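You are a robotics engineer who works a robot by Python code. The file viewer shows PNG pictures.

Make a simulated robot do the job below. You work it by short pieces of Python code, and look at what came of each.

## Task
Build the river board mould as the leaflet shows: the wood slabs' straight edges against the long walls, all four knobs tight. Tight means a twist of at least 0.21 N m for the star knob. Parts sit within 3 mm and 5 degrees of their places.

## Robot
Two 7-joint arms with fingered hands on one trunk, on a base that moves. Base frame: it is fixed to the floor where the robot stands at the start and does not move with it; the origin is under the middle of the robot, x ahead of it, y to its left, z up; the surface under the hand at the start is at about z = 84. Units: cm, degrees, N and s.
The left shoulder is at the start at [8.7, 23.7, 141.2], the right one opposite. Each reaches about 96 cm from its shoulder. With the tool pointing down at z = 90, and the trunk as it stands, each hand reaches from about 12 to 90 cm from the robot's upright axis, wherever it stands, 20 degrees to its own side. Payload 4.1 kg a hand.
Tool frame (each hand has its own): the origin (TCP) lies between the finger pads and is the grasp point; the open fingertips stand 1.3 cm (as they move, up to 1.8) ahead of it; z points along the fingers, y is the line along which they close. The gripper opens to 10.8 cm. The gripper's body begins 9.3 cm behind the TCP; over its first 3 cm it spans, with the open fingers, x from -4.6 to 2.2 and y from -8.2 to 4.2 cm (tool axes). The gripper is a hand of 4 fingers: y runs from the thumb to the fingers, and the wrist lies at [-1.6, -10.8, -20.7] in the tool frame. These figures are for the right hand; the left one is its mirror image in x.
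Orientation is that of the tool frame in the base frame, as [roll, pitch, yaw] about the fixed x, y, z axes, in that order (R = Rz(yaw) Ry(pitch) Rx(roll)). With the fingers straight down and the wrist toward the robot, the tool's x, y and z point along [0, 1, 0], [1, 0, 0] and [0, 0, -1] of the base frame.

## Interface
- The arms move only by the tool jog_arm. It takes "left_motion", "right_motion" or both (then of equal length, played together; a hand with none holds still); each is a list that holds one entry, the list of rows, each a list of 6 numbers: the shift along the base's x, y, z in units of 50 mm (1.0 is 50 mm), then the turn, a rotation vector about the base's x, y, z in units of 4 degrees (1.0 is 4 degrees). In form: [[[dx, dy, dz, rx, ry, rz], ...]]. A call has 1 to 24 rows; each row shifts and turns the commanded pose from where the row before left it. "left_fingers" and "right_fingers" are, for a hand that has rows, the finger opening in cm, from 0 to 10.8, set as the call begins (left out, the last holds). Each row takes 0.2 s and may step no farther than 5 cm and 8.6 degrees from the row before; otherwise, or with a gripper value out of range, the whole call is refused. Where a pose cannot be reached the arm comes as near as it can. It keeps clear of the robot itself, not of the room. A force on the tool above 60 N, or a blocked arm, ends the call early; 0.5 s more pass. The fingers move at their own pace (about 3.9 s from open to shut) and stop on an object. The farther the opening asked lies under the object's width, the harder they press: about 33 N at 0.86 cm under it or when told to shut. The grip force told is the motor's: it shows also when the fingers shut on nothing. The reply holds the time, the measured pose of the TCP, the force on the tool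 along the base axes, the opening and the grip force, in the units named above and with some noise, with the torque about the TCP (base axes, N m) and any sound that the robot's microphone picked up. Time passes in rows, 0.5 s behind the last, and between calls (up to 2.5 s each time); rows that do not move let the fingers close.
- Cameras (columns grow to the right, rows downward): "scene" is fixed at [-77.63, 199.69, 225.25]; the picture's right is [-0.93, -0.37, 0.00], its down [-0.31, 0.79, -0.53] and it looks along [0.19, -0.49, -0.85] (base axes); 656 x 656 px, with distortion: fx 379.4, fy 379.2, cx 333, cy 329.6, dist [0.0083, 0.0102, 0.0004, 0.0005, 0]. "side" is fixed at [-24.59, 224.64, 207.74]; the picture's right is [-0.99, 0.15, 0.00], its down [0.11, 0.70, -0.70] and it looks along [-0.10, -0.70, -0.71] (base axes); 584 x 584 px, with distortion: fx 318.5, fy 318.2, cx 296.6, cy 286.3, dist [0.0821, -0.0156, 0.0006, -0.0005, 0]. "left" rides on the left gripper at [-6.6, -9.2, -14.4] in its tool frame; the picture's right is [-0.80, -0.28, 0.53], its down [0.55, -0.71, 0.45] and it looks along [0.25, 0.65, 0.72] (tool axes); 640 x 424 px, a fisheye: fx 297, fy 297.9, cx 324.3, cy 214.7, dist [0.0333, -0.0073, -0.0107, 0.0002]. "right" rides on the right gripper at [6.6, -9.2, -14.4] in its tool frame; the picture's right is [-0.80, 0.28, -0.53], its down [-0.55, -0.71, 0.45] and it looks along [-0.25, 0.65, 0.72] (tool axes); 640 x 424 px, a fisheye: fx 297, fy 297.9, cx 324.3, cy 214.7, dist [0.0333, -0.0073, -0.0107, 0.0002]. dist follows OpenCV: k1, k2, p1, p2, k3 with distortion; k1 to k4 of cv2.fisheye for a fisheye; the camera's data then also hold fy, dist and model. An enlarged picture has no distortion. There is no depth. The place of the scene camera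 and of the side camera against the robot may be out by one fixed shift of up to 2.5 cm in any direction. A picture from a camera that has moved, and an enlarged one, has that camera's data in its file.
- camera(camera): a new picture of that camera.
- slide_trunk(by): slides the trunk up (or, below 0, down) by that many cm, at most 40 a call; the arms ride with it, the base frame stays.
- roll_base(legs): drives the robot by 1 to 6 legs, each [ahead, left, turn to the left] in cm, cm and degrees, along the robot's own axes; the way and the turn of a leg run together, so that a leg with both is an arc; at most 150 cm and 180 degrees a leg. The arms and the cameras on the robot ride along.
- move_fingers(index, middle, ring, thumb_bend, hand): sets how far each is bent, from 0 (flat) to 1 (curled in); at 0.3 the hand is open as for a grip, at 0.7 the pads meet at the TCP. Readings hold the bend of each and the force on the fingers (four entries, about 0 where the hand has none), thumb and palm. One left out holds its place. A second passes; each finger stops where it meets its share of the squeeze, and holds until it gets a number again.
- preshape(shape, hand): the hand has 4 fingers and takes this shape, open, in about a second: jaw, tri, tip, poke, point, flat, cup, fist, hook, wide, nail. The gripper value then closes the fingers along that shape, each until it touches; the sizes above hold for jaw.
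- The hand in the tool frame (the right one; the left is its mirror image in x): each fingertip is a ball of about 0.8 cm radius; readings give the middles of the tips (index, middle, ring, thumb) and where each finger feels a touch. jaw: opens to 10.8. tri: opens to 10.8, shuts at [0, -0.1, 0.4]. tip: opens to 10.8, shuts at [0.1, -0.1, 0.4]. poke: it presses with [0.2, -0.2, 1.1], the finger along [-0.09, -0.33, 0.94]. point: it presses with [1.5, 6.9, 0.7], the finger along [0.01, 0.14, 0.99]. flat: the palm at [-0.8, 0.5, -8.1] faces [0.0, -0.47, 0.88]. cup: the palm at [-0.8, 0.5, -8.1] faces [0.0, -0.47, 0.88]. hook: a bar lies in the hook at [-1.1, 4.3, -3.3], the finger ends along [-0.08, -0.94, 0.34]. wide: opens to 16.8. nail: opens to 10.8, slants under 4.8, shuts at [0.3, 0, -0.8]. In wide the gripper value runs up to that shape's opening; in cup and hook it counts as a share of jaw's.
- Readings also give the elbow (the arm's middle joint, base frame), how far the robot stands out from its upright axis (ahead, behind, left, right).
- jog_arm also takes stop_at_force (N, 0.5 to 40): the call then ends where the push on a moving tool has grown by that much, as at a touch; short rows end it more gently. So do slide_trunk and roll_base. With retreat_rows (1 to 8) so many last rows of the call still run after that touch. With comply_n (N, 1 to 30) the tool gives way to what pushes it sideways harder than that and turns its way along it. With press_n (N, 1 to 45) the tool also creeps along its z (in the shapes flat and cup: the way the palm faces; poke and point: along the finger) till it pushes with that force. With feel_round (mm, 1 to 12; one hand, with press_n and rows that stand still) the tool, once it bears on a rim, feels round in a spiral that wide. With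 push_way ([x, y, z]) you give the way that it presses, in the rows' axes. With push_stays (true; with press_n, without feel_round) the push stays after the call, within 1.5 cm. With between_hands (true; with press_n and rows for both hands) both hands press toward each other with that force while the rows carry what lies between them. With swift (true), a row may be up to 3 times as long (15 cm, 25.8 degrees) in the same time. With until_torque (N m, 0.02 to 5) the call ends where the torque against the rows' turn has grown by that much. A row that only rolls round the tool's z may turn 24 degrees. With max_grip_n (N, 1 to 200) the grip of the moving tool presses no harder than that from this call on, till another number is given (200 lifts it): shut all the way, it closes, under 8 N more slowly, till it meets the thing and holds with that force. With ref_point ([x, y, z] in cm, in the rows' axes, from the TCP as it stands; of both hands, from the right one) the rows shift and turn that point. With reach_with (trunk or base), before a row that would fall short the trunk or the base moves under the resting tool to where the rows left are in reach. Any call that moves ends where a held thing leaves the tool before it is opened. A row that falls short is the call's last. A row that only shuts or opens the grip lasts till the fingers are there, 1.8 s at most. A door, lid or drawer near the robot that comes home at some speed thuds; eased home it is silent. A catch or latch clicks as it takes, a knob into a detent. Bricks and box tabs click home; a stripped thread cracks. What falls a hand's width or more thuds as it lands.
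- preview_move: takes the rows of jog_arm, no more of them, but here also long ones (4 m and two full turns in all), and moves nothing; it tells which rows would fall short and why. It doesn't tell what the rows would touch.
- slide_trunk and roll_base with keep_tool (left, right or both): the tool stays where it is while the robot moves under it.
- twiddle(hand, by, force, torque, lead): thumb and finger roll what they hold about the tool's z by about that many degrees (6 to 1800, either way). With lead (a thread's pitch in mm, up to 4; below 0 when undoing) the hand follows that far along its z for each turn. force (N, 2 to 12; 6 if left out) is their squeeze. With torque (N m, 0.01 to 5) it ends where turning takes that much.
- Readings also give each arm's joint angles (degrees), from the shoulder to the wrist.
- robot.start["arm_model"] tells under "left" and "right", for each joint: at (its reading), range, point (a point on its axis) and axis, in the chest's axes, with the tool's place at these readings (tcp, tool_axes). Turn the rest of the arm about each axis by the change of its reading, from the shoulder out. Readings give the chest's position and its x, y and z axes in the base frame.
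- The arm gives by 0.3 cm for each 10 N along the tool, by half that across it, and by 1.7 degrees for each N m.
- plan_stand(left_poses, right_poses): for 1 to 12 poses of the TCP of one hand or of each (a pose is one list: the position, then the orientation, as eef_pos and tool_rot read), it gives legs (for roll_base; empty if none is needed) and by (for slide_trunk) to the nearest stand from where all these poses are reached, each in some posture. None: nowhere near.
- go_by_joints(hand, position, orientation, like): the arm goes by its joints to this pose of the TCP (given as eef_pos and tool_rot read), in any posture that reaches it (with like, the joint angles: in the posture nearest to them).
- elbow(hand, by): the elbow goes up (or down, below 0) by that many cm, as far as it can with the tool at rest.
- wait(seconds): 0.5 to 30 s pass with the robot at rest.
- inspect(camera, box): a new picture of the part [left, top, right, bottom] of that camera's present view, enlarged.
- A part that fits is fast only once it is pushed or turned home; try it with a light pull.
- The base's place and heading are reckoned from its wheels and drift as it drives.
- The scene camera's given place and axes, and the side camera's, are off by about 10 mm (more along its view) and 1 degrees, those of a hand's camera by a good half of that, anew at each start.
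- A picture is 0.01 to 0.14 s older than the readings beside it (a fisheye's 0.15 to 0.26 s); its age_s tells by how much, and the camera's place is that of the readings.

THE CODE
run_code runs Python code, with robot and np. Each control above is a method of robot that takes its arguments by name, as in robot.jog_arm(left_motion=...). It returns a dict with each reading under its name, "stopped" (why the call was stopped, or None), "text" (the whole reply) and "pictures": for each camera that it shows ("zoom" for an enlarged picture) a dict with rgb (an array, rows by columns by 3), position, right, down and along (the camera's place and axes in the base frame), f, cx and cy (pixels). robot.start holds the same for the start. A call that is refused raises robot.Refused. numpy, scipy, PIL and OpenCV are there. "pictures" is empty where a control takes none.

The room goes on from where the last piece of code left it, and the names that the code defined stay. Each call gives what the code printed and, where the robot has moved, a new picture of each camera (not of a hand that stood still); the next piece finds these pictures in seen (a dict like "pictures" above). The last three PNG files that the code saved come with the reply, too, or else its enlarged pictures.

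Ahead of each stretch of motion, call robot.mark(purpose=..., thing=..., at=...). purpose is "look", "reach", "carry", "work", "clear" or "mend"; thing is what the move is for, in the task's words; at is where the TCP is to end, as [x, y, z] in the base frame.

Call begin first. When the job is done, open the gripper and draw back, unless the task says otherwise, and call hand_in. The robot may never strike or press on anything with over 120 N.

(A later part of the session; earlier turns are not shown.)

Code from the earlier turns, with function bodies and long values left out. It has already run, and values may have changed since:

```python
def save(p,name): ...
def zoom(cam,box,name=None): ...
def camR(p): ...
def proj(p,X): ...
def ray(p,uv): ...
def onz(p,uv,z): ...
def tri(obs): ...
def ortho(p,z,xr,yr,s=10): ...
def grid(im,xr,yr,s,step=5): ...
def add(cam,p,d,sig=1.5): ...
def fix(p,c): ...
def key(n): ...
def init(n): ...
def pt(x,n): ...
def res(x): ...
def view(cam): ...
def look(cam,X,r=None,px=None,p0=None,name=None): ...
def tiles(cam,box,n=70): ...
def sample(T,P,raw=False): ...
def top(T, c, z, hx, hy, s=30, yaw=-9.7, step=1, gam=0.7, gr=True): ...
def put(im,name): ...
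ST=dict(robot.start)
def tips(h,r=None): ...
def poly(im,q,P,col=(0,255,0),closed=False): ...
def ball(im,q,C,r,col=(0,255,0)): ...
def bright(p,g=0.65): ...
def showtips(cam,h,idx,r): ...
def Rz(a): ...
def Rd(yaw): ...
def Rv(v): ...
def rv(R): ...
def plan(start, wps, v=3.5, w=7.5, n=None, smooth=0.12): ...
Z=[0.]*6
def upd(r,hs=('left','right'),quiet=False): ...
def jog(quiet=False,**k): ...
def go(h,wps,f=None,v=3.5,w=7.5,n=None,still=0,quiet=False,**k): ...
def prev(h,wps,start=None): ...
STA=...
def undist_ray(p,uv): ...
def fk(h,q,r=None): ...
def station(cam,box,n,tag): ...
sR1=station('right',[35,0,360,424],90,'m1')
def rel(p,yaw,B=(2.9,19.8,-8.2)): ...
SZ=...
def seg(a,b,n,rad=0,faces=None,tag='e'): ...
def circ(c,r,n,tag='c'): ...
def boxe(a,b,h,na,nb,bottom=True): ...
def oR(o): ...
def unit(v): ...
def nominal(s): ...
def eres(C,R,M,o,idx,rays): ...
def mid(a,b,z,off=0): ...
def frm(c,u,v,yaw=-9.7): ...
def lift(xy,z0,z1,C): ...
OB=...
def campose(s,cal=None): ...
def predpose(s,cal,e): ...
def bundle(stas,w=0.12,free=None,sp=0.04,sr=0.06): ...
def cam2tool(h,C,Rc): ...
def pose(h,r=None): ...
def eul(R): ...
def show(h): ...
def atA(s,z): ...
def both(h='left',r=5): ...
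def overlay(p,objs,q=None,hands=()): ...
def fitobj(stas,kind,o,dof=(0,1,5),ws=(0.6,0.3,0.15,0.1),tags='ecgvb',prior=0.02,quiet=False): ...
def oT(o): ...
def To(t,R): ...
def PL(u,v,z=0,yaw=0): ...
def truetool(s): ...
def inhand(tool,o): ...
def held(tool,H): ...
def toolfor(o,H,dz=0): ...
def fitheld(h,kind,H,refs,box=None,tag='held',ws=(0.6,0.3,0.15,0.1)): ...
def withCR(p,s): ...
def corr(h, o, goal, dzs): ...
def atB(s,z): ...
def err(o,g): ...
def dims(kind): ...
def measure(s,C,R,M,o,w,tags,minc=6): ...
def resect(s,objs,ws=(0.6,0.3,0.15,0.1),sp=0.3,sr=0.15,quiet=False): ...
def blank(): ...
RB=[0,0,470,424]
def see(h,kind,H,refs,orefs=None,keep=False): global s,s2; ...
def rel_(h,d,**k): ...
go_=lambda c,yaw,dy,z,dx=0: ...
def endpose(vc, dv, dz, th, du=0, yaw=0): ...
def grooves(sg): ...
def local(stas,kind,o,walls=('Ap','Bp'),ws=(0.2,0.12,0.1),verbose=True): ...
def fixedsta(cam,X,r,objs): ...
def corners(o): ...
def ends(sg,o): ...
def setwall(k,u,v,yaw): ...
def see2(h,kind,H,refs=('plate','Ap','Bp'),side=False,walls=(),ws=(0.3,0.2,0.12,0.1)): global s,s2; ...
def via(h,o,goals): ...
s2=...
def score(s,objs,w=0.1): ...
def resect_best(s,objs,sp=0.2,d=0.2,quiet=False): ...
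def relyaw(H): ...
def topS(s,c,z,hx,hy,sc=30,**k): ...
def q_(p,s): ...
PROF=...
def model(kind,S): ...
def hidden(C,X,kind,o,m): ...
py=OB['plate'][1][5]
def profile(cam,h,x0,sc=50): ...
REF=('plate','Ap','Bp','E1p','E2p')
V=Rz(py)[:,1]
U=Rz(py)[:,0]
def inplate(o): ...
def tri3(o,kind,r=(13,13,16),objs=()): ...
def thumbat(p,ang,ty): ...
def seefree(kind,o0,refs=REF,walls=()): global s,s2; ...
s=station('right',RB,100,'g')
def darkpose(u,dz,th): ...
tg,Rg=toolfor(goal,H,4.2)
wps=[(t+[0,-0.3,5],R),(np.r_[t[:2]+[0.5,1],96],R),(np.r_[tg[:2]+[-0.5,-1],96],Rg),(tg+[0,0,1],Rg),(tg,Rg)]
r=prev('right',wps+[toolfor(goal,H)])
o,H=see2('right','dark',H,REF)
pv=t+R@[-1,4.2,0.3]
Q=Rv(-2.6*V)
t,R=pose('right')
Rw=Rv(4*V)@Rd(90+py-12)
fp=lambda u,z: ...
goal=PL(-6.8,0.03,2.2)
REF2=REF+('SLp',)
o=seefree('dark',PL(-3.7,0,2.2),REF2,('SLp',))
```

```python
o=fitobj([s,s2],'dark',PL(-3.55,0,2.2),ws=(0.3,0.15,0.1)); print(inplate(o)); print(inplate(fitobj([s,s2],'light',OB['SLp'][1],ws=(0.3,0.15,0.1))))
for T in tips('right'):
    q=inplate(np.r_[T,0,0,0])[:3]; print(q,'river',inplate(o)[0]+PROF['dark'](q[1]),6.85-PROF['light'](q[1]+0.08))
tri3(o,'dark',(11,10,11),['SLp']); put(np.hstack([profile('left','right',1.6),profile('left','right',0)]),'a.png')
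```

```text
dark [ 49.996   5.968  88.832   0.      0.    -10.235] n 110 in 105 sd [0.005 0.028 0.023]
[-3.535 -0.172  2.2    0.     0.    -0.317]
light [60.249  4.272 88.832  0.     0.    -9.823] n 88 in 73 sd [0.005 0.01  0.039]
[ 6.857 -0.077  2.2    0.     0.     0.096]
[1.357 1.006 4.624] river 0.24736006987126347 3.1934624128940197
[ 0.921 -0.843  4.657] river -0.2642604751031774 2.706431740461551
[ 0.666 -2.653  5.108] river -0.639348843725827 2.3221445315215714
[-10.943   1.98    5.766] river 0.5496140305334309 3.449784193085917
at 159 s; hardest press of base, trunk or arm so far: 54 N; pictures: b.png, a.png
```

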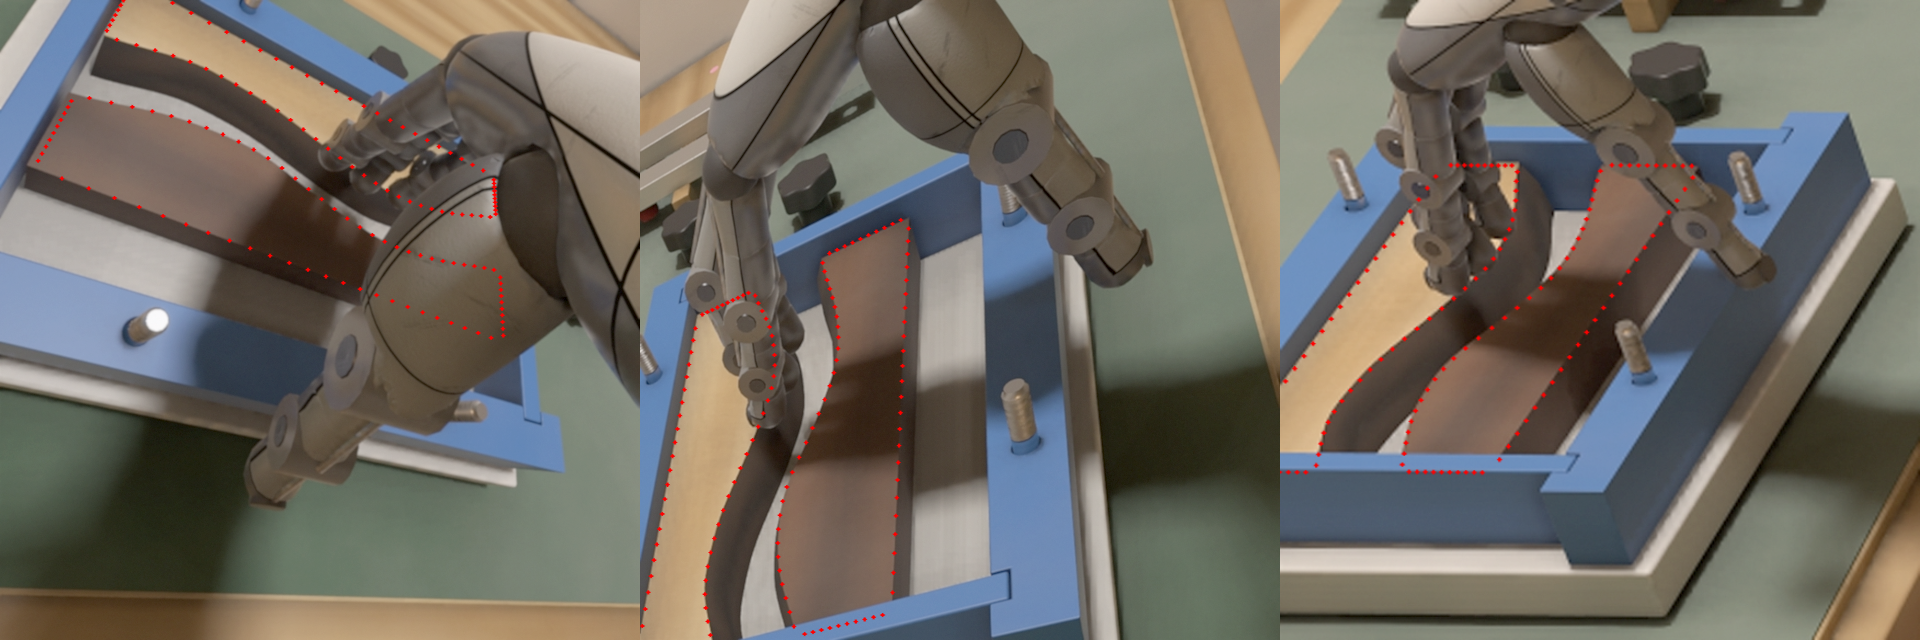

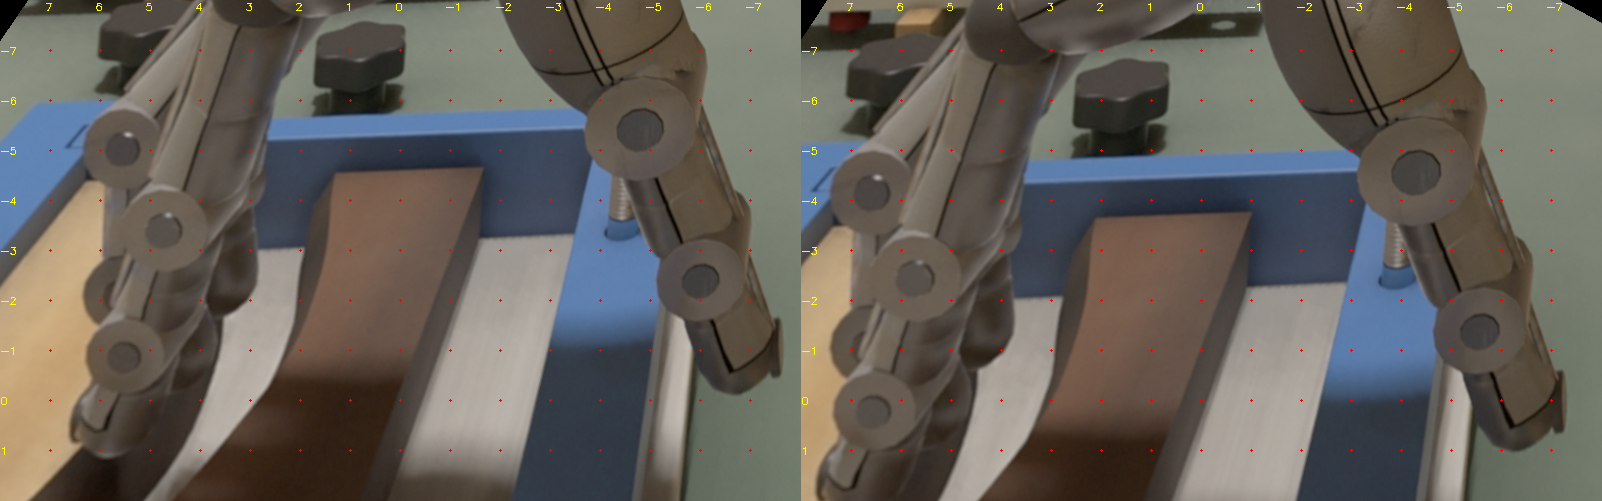

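```python
t,R=pose('right'); p1=t+0.62*U+1.0*V
robot.mark(purpose='work',thing='dark wood slab',at=(p1-3.6*U-[0,0,3.05]).tolist())
go('right',[(p1-[0,0,1.0],R),(p1-[0,0,3.05],R)],v=0.6,stop_at_force=3)
if not ST['stopped']:
    d=-U+0.06*V
    jog(right=[[*(d*k/5),0,0,0] for k in [0.25,0.45,0.5,0.5,0.5,0.45,0.3]+[0.2]*8],stop_at_force=4.5)
goal=PL(-6.8,0.03,2.2); o=seefree('dark',goal,REF,('Ap','Bp')); print(inplate(o),inplate(OB['Bp'][1])); tri3(o,'dark',(13,13,14),['SLp'])
```

```text
t 160.7 stopped: None
  right [49.92, 8.49, 89.02] [-176.0, 0.8, 68.1] F [-0.1, 0.3, 0.4] T [-0.02, -0.02, -0.01] open 10.56 grip 0.1 ff [0.1, 0.1, 0.1, 0.0, 0.2, 0.1]
  > right joints allow a turn about the tool's z of: [40.0, -290.0]
  > hardest press of base, trunk or arm so far: 54 N
  > stops so far: 1
t 163.8 stopped: stopped in row 13 (right hand): the force on the tool changed by as much as was asked; the commanded pose now lies on the row's line, as far along as the tool got
  right [46.42, 9.46, 89.22] [-176.3, 0.8, 68.0] F [4.5, -1.4, 0.0] T [0.0, -0.04, -0.01] open 10.55 grip 0.0 ff [2.5, 1.1, 0.0, 0.0, 0.1, 0.0]
  > right_touch: [[0.91, 5.71, 0.57], [-0.88, 5.58, 0.5], -, -]
  > right joints allow a turn about the tool's z of: [40.0, -340.0]
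  > hardest press of base, trunk or arm so far: 54 N
  > stops so far: 1
  > stopped in row 13 (right hand): the force on the tool changed by as much as was asked; the commanded pose now lies on the row's line, as far along as the tool got
dark [ 46.822   6.212  88.832   0.      0.    -10.008] n 34 in 19 sd [0.007 0.047 0.054]
local [ 0.148 -0.788  0.12   1.647  5.885 -0.177] sd [0.019 0.191 0.154 0.719 2.189 0.115] n [(10, 9), (26, 18)]
[-6.652 -0.758  2.32   1.644  5.887 -0.092] [  -8.008   -0.004    3.187    0.       0.    -179.977]
at 164 s; hardest press of base, trunk or arm so far: 54 N; pictures: scene, right, side, b.png
```

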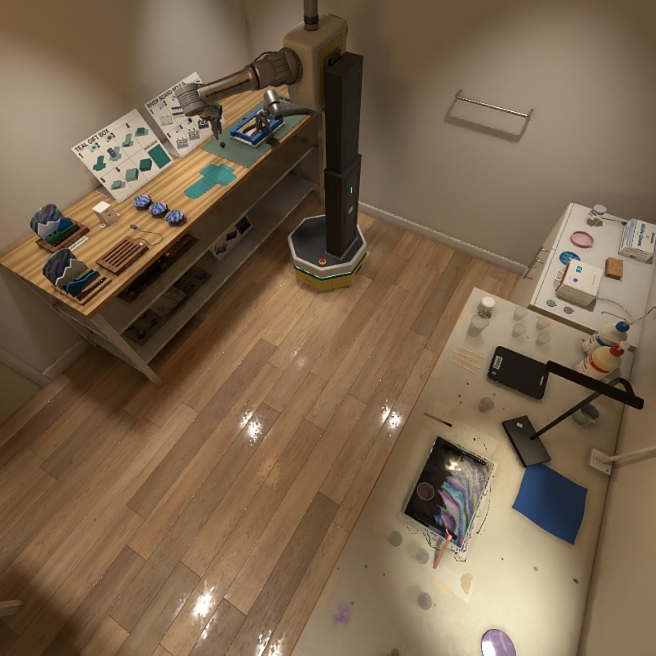

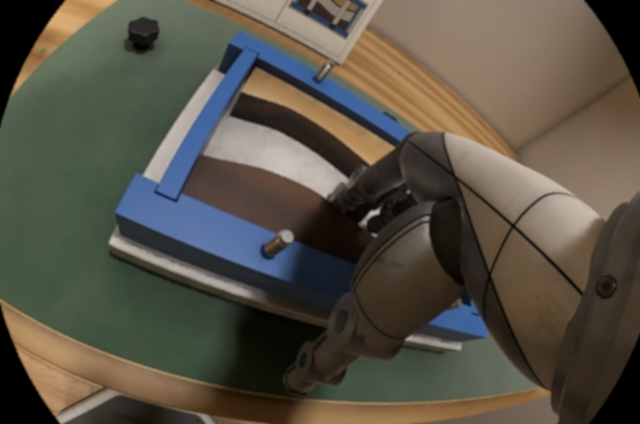

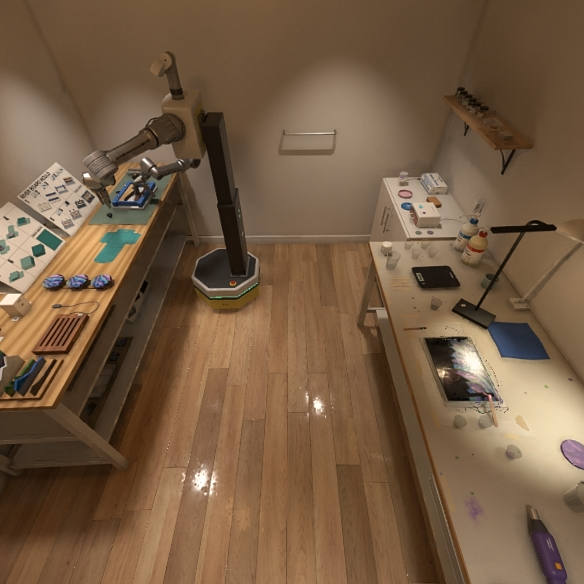

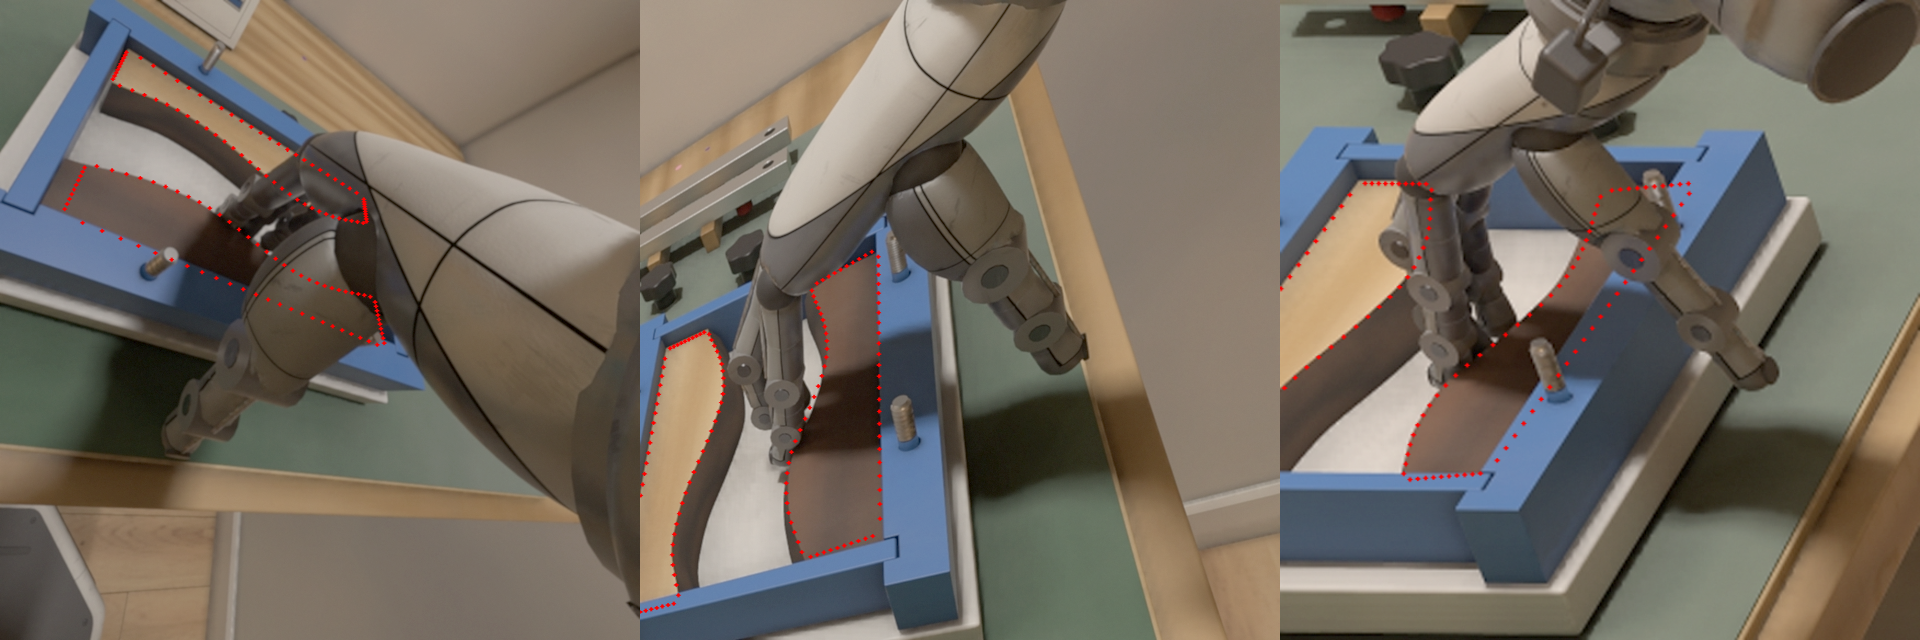

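```python
for q in(s,s2): q['objs']=[]; q['occ']=[]
o=fitobj([s,s2],'dark',PL(-6.8,0,2.2),ws=(0.25,0.15,0.1),tags='e'); print(inplate(o)); OB['SDp']=('dark',o)
put(np.vstack([topS(q,PL(-3,0),88.83,8,16,35) for q in(s,s2)]),'a.png')
ims=[topS(q,[50,-42],84.12,26,12,18,step=2) for q in(STA[1],sR1)]
put(np.hstack(ims),'b.png')
B1=OB['b1'][1]; B2=OB['b2'][1]; t,R=pose('right')
for yw in(174,-6):
    print(yw); prev('right',[(t+[1,0,7],R),go_(B2,yw,0,96),go_(B2,yw,0,87),go_(B2,yw,0,97),go_(PL(0,-6.5),yw-1.5,0,96),go_(PL(0,-6.5),yw-1.5,0,90.7)])
prev('left',[go_(PL(0,0),-10,0,110),go_(B1,-10,0,96),go_(B1,-10,0,87)])
```

```text
dark [46.887  6.867 88.832  0.     0.    -9.135] n 72 in 49 sd [0.006 0.009 0.056]
[-6.752  0.178  2.2    0.     0.     0.783]
174
every row is in reach
right fingertips at the last pose, as now bent (base frame): [[52.2, 5.4, 90.4], [54.1, 5.2, 90.2], [55.9, 4.9, 90.6], [52.2, -7.0, 90.5]]
-6
right hand would fall short: row 5, 6 (row 5: joint 6, 7 at its end (1 is at the shoulder); short by 5.0 cm and 1.0 degrees; the last pose is in reach with the trunk moved by -10.0 cm; with reach_with the robot looks for a place from which the rows are in reach)
right fingertips at the last pose, as now bent (base frame): [[52.3, -7.1, 90.3], [50.5, -6.9, 90.2], [48.7, -6.6, 90.6], [52.4, 5.3, 90.5]]
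left hand would fall short: row 2, 3 (row 2: the arm would meet the robot's body; short by 9.4 cm and 0.0 degrees; no clear posture reaches the last pose from here; it does with the base 7.1 cm ahead and -7.1 to the left and the trunk moved by -30.0; with reach_with the robot looks for a place from which the rows are in reach)
left fingertips at the last pose, as now bent (base frame): [[55.7, -31.5, 86.6], [57.4, -31.8, 86.6], [59.2, -32.1, 87.0], [57.7, -26.5, 86.7]]
at 164 s; hardest press of base, trunk or arm so far: 54 N; pictures: scene, side, a.png, b.png
```

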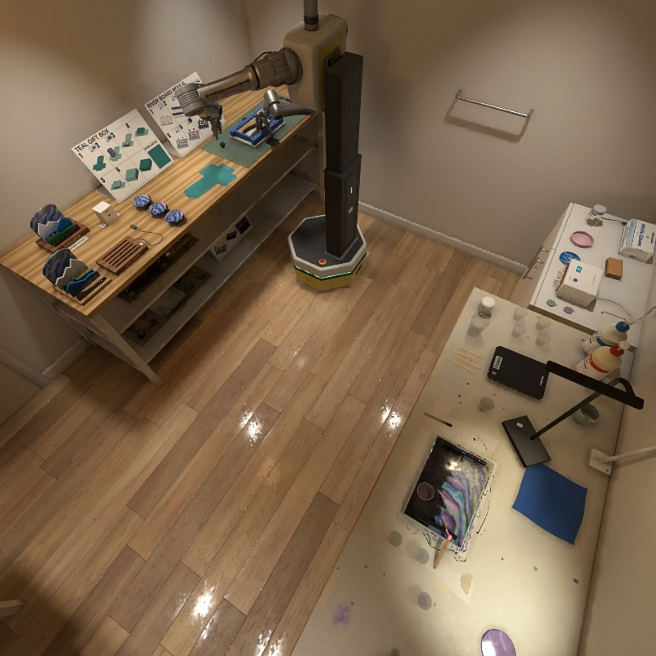

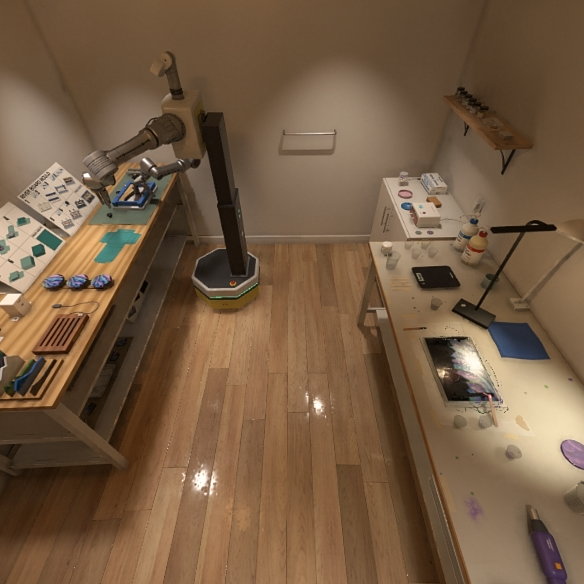

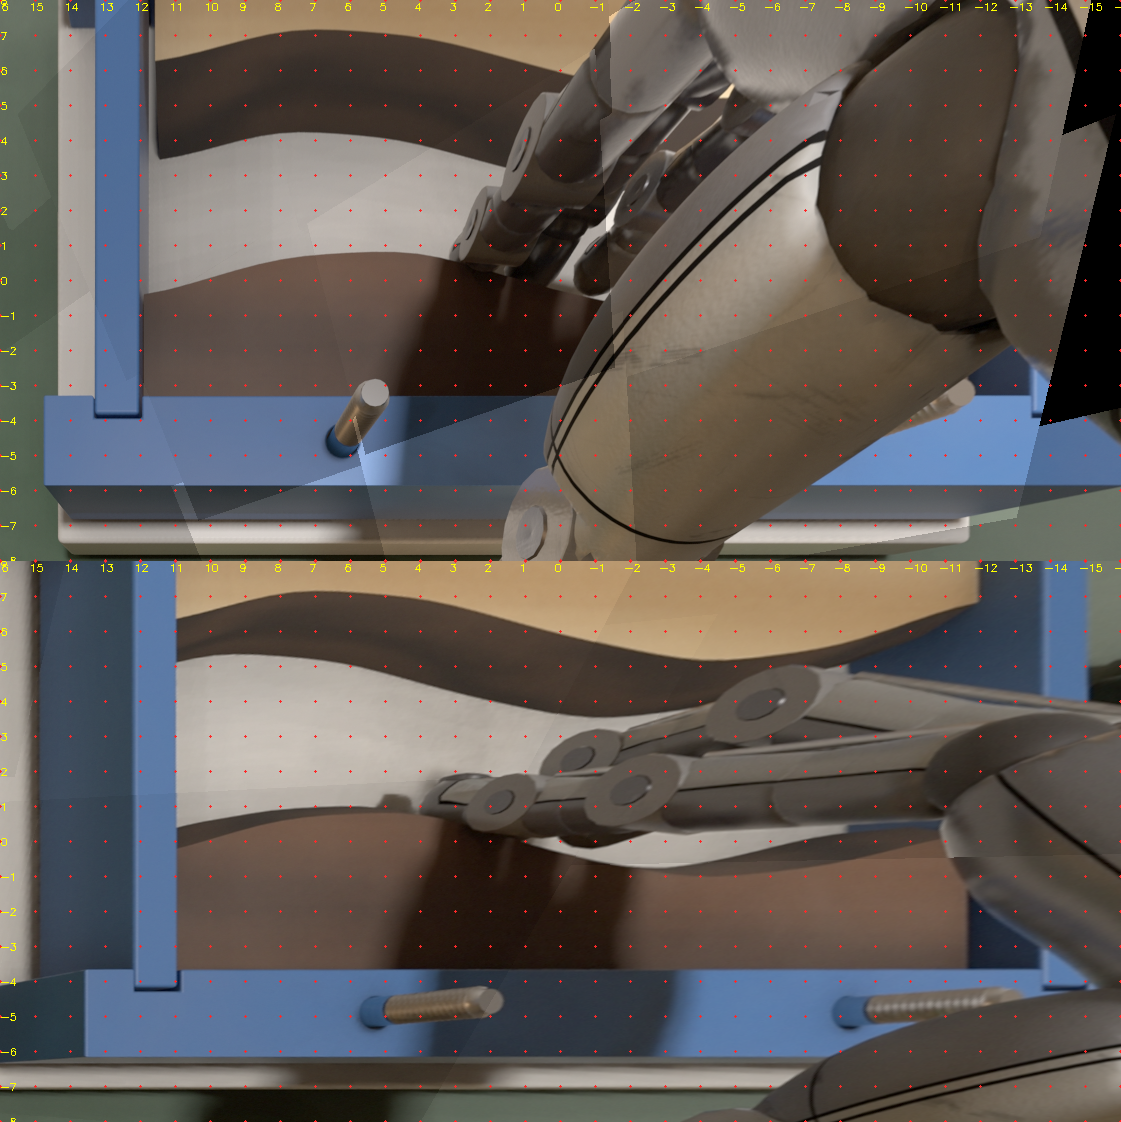

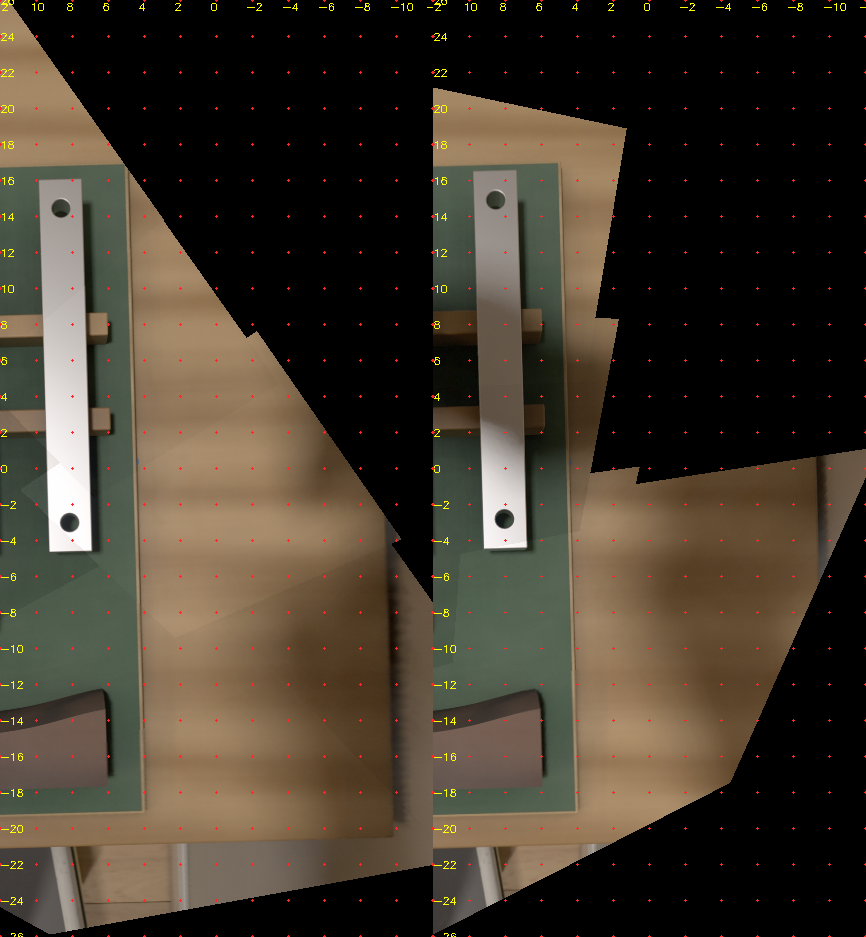

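```python
jog(right=[[*((-0.02*U-0.09*V)/5),0,0,0]]*3,stop_at_force=5)
t,R=pose('right'); yB=174.5
wps=[(t+0.8*U+[0,0,0.4],R),(t+1.2*U+[0,0,6.5],R),([53,0,97],Rd(110)),([58,-16,96],Rd(165)),go_(B1,yB,1.0,94),go_(B1,yB,0.2,90.2)]
r=prev('right',wps)
if 'every row is in reach' in r['text']:
    robot.mark(purpose='reach',thing='first clamp bar',at=go_(B1,yB,0.2,87.2)[0].tolist())
    go('right',wps[:2],v=2.2,quiet=True)
    go('right',wps[2:],f=3.3,v=3.2,still=3); print(ST['right_elbow'],ST['stands out']); print(fk('right',ST['right_joint angles'])[0]@[0.143,0.99,0]-20.1)
    s=station('right',RB,100,'hb1'); STA.pop(); s['objs']=['plate','Bp','E2p']; resect(s,s['objs'],(0.35,0.2,0.1)); fitobj([s],'bar',B1); print(B1)
    s2=station('left',[300,0,520,200],75,'f'); STA.pop(); s2['objs']=list(REF); resect(s2,REF,(0.3,0.15,0.1)); put(topS(s2,PL(0,0),88.83,10,16,35),'a.png')
    T=tips('right')[[0,1,3]].mean(0)
    put(np.hstack([overlay(look(c,T,r),['b1','b2'],hands=['right']) for c,r in(('right',11),('left',10),('side',14))]),'b.png')
```

```text
t 164.9 stopped: None
  right [46.27, 9.22, 89.25] [-176.4, 0.9, 68.0] F [4.8, -0.1, 1.4] T [-0.02, -0.13, 0.06] open 10.58 grip 0.0 ff [4.4, 0.7, 0.1, 0.0, 0.0, 0.0]
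  > right_touch: [[1.02, 5.58, 0.73], [-0.86, 5.45, 0.73], -, -]
  > right joints allow a turn about the tool's z of: [40.0, -340.0]
  > hardest press of base, trunk or arm so far: 54 N
  > stops so far: 1
every row is in reach
right fingertips at the last pose, as now bent (base frame): [[56.4, -22.8, 89.7], [58.3, -23.0, 89.6], [60.1, -23.1, 90.1], [56.8, -35.1, 89.9]]
t 171.9 stopped: None
  right [56.81, -29.0, 90.28] [-180.0, -0.3, 174.5] F [0.9, 0.2, 0.8] T [0.0, -0.01, 0.0] open 3.18 grip 0.0 ff [0.0, 0.0, 0.0, 0.1, 0.1, 0.0]
  > left_mean force: [-0.18, 0.04, -0.04]
  > right_mean force: [-0.15, -0.06, -0.03]
  > right joints allow a turn about the tool's z of: [270.0, -100.0]
  > hardest press of base, trunk or arm so far: 54 N
  > stops so far: 1
[25.61, -33.68, 124.45] [67.3, 28.9, 64.1, 57.7]
[-16.677 -23.886 -32.243 -49.852 -50.644 -51.347 -48.041]
right hb1 n 228 in 160 dC [ 0.028  0.039 -0.08 ] dR [-0.036 -0.144 -0.033]
bar [ 56.984 -29.167  87.271   0.      0.     -8.203] n 57 in 53 sd [0.01  0.006 0.059]
[ 56.956 -29.197  87.271   0.      0.     -8.314]
left f n 371 in 313 dC [-0.171 -0.043  0.078] dR [ 0.083 -0.048 -0.029]
at 172 s; hardest press of base, trunk or arm so far: 54 N; pictures: scene, right, side, a.png, b.png
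```

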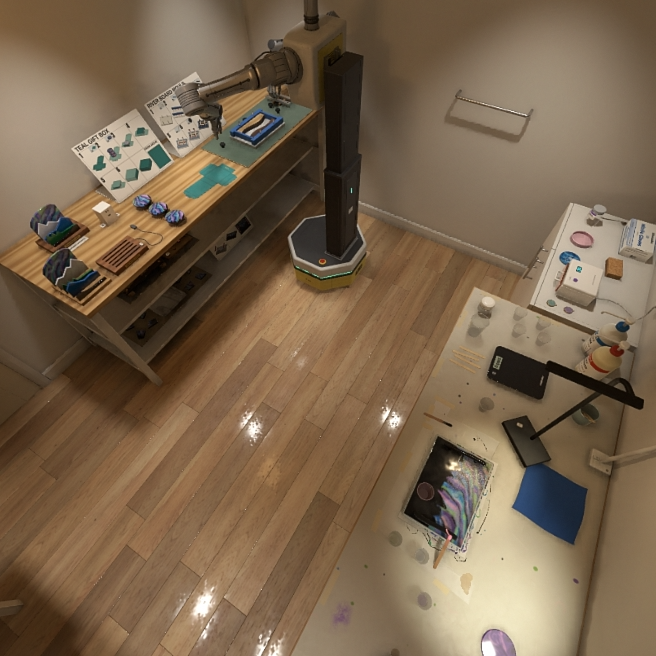

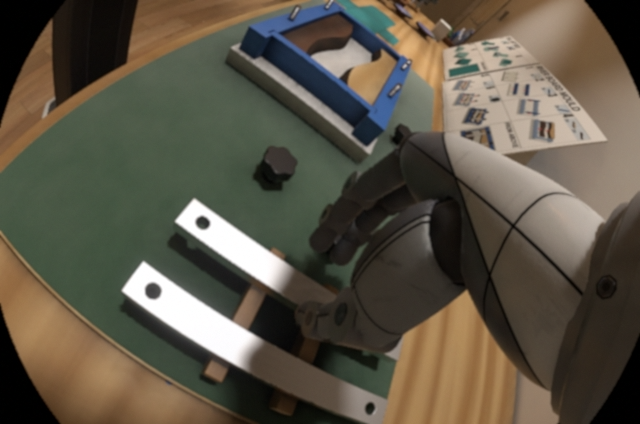

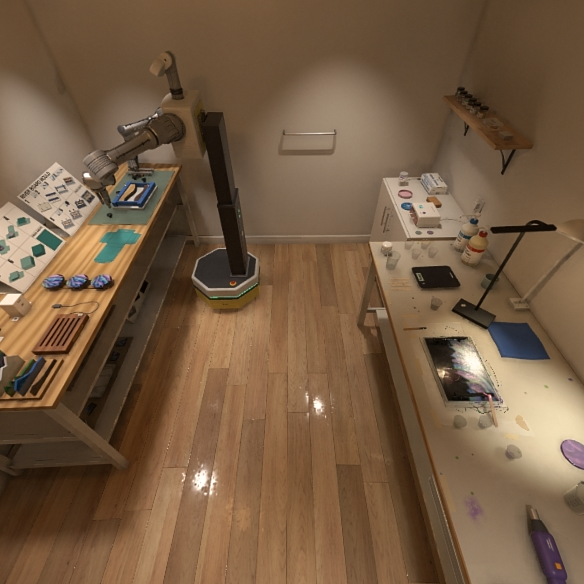

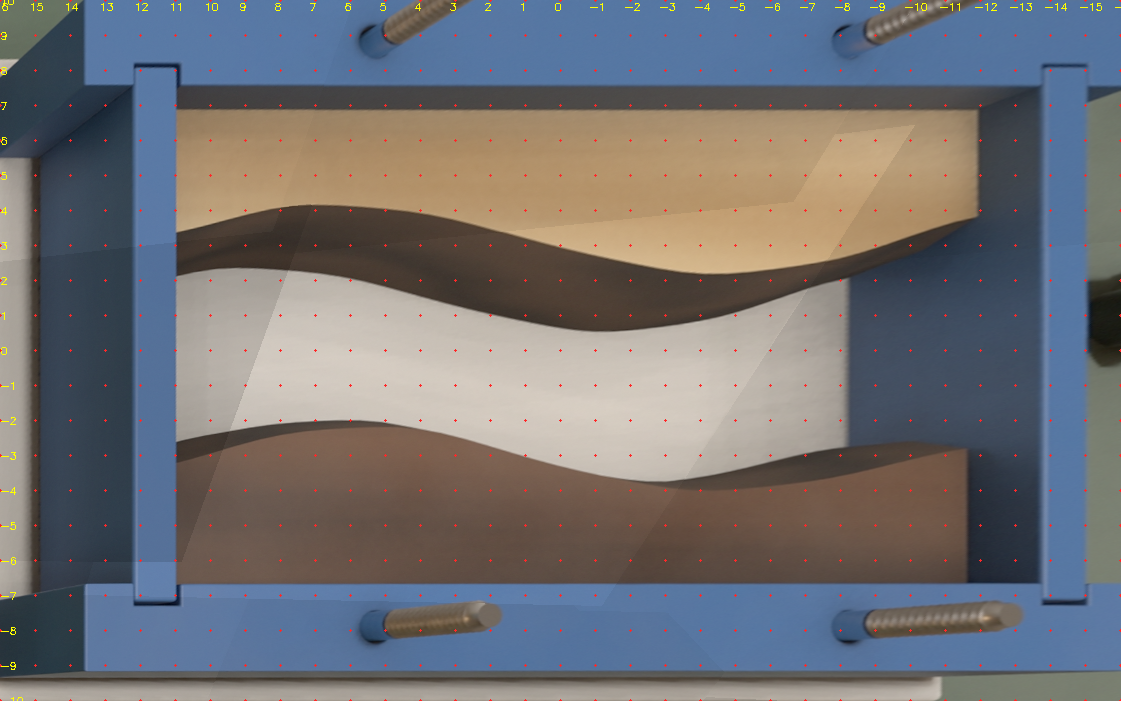

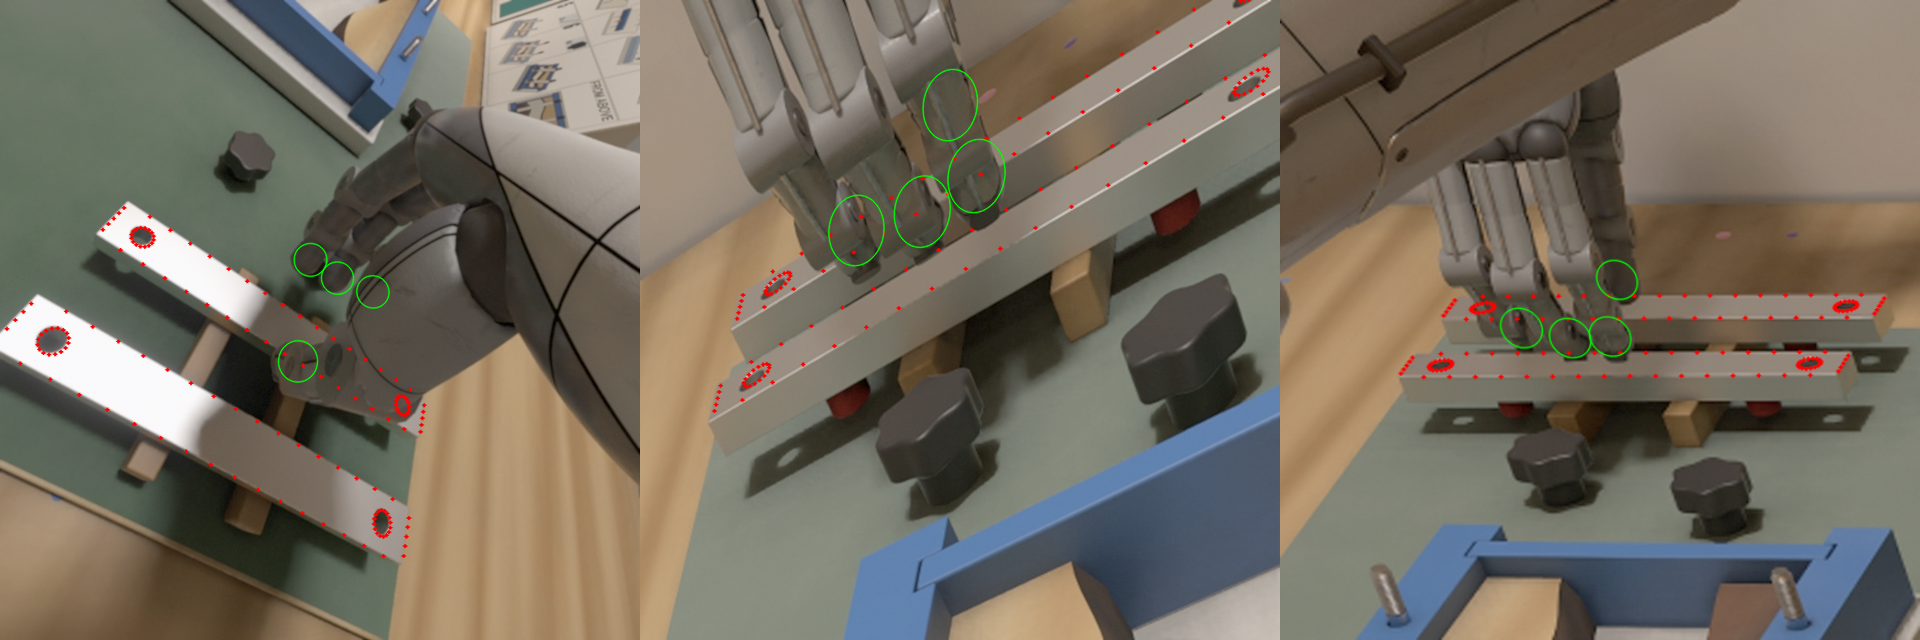

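```python
go('right',[go_(B1,yB,0.15,88.8),go_(B1,yB,0.15,87.05)],v=0.6,stop_at_force=2.5); show('right'); print(ST['stands out'],fk('right',ST['right_joint angles'])[0]@[0.143,0.99,0]-20.1)
if ST['right_eef_pos'][2]<87.45:
    jog(right=[Z]*4,right_fingers=1.0,max_grip_n=22); show('right'); print(ST['right_fingertips'])
s=station('right',RB,100,'g'); STA.pop(); s['CR']=campose(s); o=fitobj([s],'bar',B1,(0,1,5)); o=fitobj([s],'bar',o,range(6),ws=(0.2,0.1)); H=inhand(truetool(s),o); print(H[0],relyaw(H))
p=look('right',pose('right')[0],12); put(np.hstack([overlay(p,[('bar',o)]),overlay(look('left',pose('right')[0],7),[]),overlay(look('side',pose('right')[0],10),[('bar',o)])]),'b.png')
```

```text
t 173.8 stopped: None
  right [56.97, -29.33, 87.08] [179.9, -0.3, 174.5] F [-0.2, 0.5, 0.6] T [-0.01, 0.01, 0.0] open 3.18 grip 0.0 ff [0.0, 0.1, 0.1, 0.0, 0.0, 0.0]
  > right joints allow a turn about the tool's z of: [50.0, -30.0]
  > hardest press of base, trunk or arm so far: 54 N
  > stops so far: 1
right pose [ 56.913 -29.035  87.128] [179.802  -0.214 174.59 ]
[68.1, 28.9, 64.1, 56.8] [-16.674 -23.88  -31.648 -47.765 -49.321 -51.645 -48.331]
t 175.7 stopped: None
  right [56.95, -29.33, 87.06] [179.9, -0.3, 174.6] F [0.4, -1.1, -0.2] T [-0.01, -0.05, 0.02] open 1.8 grip 22.1 ff [12.0, 5.8, 2.1, 0.1, 19.4, 0.0]
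  > left_mean force: [-0.1, 0.13, 0.19]
  > right_mean force: [-0.12, 0.28, 0.12]
  > right_touch: [[0.88, 1.22, 0.41], [-0.99, 1.15, 0.41], [-2.81, 1.13, 0.25], [0.06, -1.02, 0.17]]
  > right joints allow a turn about the tool's z of: [50.0, -30.0]
  > hardest press of base, trunk or arm so far: 54 N
  > stops so far: 1
right pose [ 56.891 -29.044  87.112] [179.807  -0.164 174.62 ]
[[0.84, 1.76, 0.4], [-1.0, 1.57, 0.43], [-2.73, 1.57, -0.01], [-0.06, -1.65, 0.21]]
bar [ 56.88  -29.164  87.271   0.      0.     -8.1  ] n 60 in 57 sd [0.007 0.007 0.054]
bar [ 56.874 -29.16   87.27   -1.505  -0.114  -8.23 ] n 64 in 62 sd [0.013 0.018 0.025 0.442 0.235 0.147]
[ 0.006 -0.117 -0.158] [-1.689 -0.287 -2.849]
at 176 s; hardest press of base, trunk or arm so far: 54 N; pictures: scene, right, side, b.png
```

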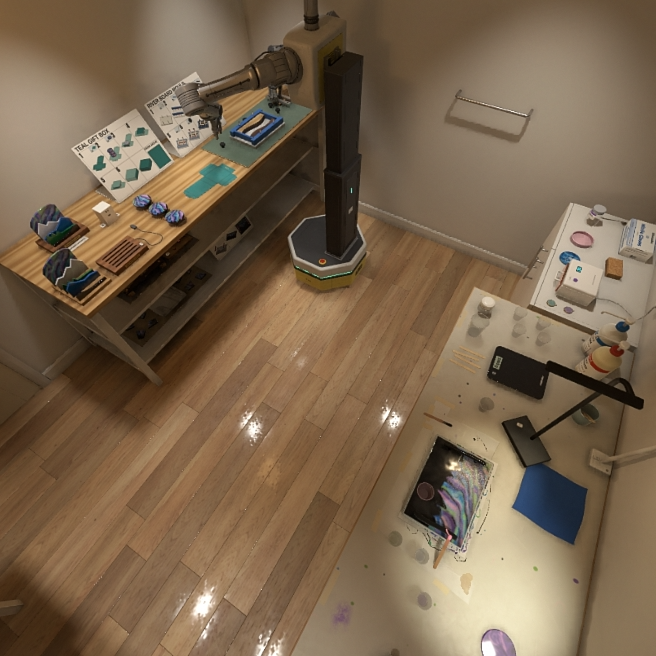

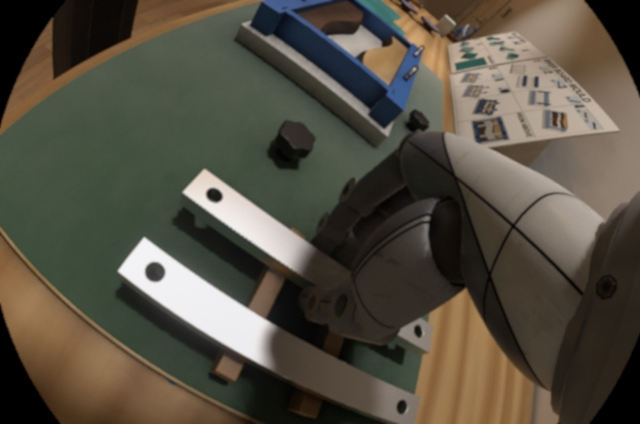

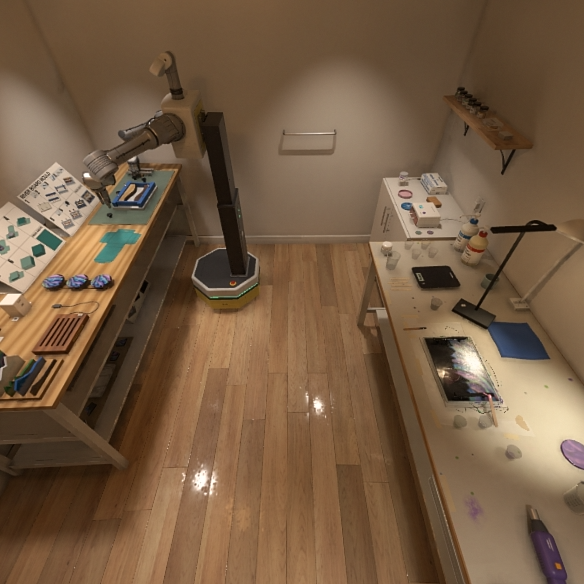

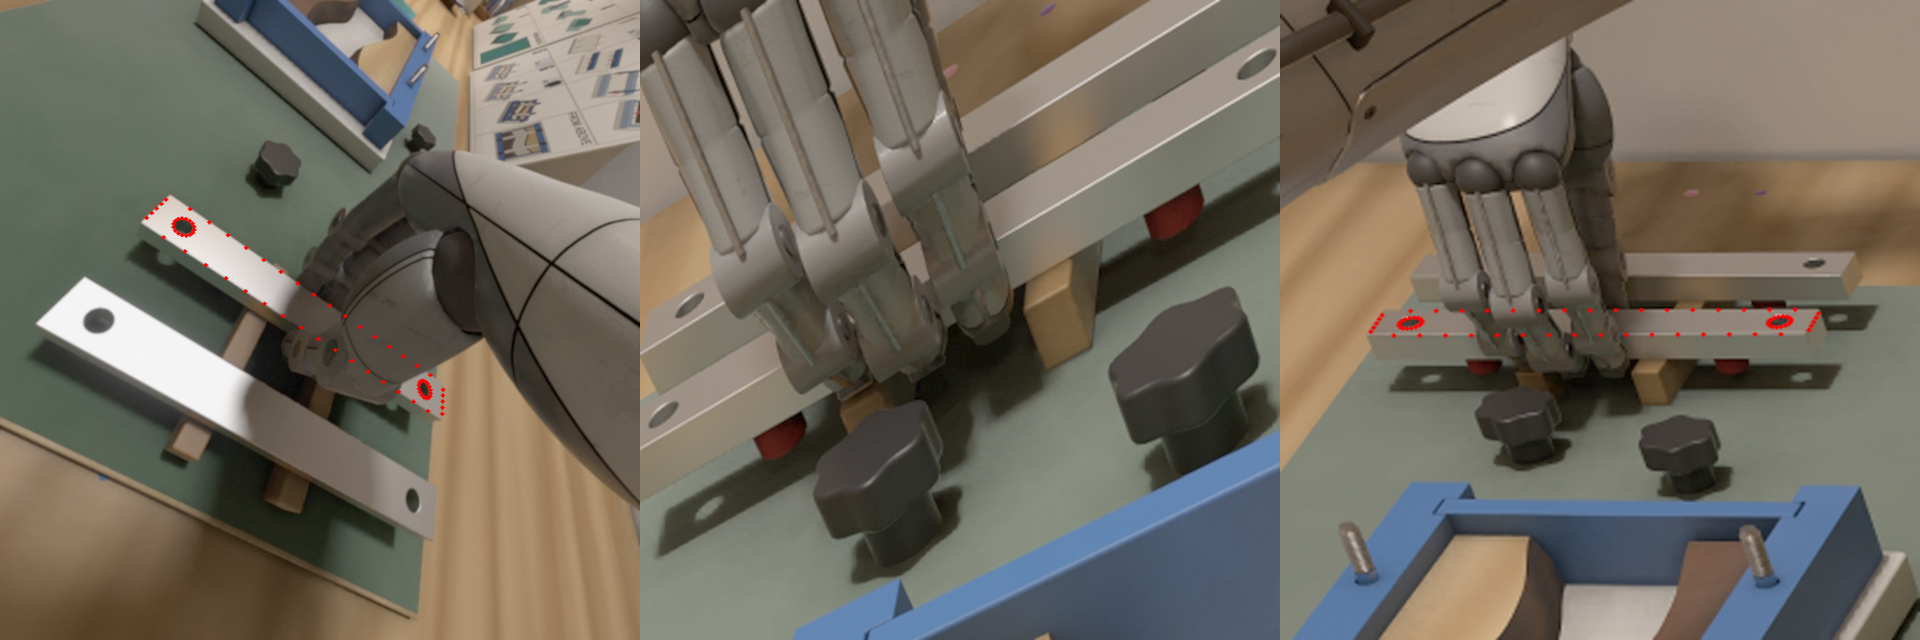

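```python
goal=PL(0,SZ['sv'],4.38); t,R=pose('right'); tg,Rg=toolfor(goal,H,3.0)
wps=[(t+[0,0.3,4],R),(np.r_[t[:2]+[0.5,7],96],R),(np.r_[tg[:2]+[-0.2,-2],95.8],Rg),(tg+[0,0,0.8],Rg),(tg,Rg)]
r=prev('right',wps+[toolfor(goal,H)])
if 'every row is in reach' in r['text']:
    robot.mark(purpose='carry',thing='first clamp bar',at=toolfor(goal,H)[0].tolist())
    go('right',wps,v=3.0,still=4); print(ST['right_elbow'],ST['stands out'])
    o,H=see2('right','bar',H,REF,ws=(0.35,0.3,0.2,0.12,0.1)); print(H[0],relyaw(H)); tri3(o,'bar',(11,11,13),objs=['plate'])
```

```text
every row is in reach
right fingertips at the last pose, as now bent (base frame): [[54.2, 13.6, 90.5], [55.9, 13.3, 90.5], [57.7, 13.1, 90.9], [54.5, 10.3, 90.6]]
t 181.4 stopped: None
  right [54.9, 11.64, 93.99] [178.3, -0.2, 172.4] F [-0.4, -0.1, -0.8] T [0.02, -0.02, 0.0] open 1.67 grip 22.3 ff [11.0, 5.2, 2.2, 0.1, 18.4, 0.0]
  > left_mean force: [-0.09, 0.15, -0.1]
  > right_mean force: [-0.03, 0.08, -1.36]
  > right_touch: [[0.9, 1.1, 0.36], [-0.95, 1.06, 0.35], [-2.64, 0.99, -0.08], [0.0, -1.09, 0.32]]
  > right joints allow a turn about the tool's z of: [130.0, -180.0]
  > hardest press of base, trunk or arm so far: 54 N
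  > stops so far: 1
[30.84, -24.37, 118.03] [60.5, 28.9, 64.3, 46.8]
local [ 0.107 -0.136  3.098  1.116 -0.704  0.175] sd [0.01  0.013 0.01  0.41  0.066 0.077] n [(60, 60), (83, 77)]
[ 0.049 -0.191 -0.186] [-0.563 -0.895 -2.471]
at 181 s; hardest press of base, trunk or arm so far: 54 N; pictures: scene, right, side, b.png
```

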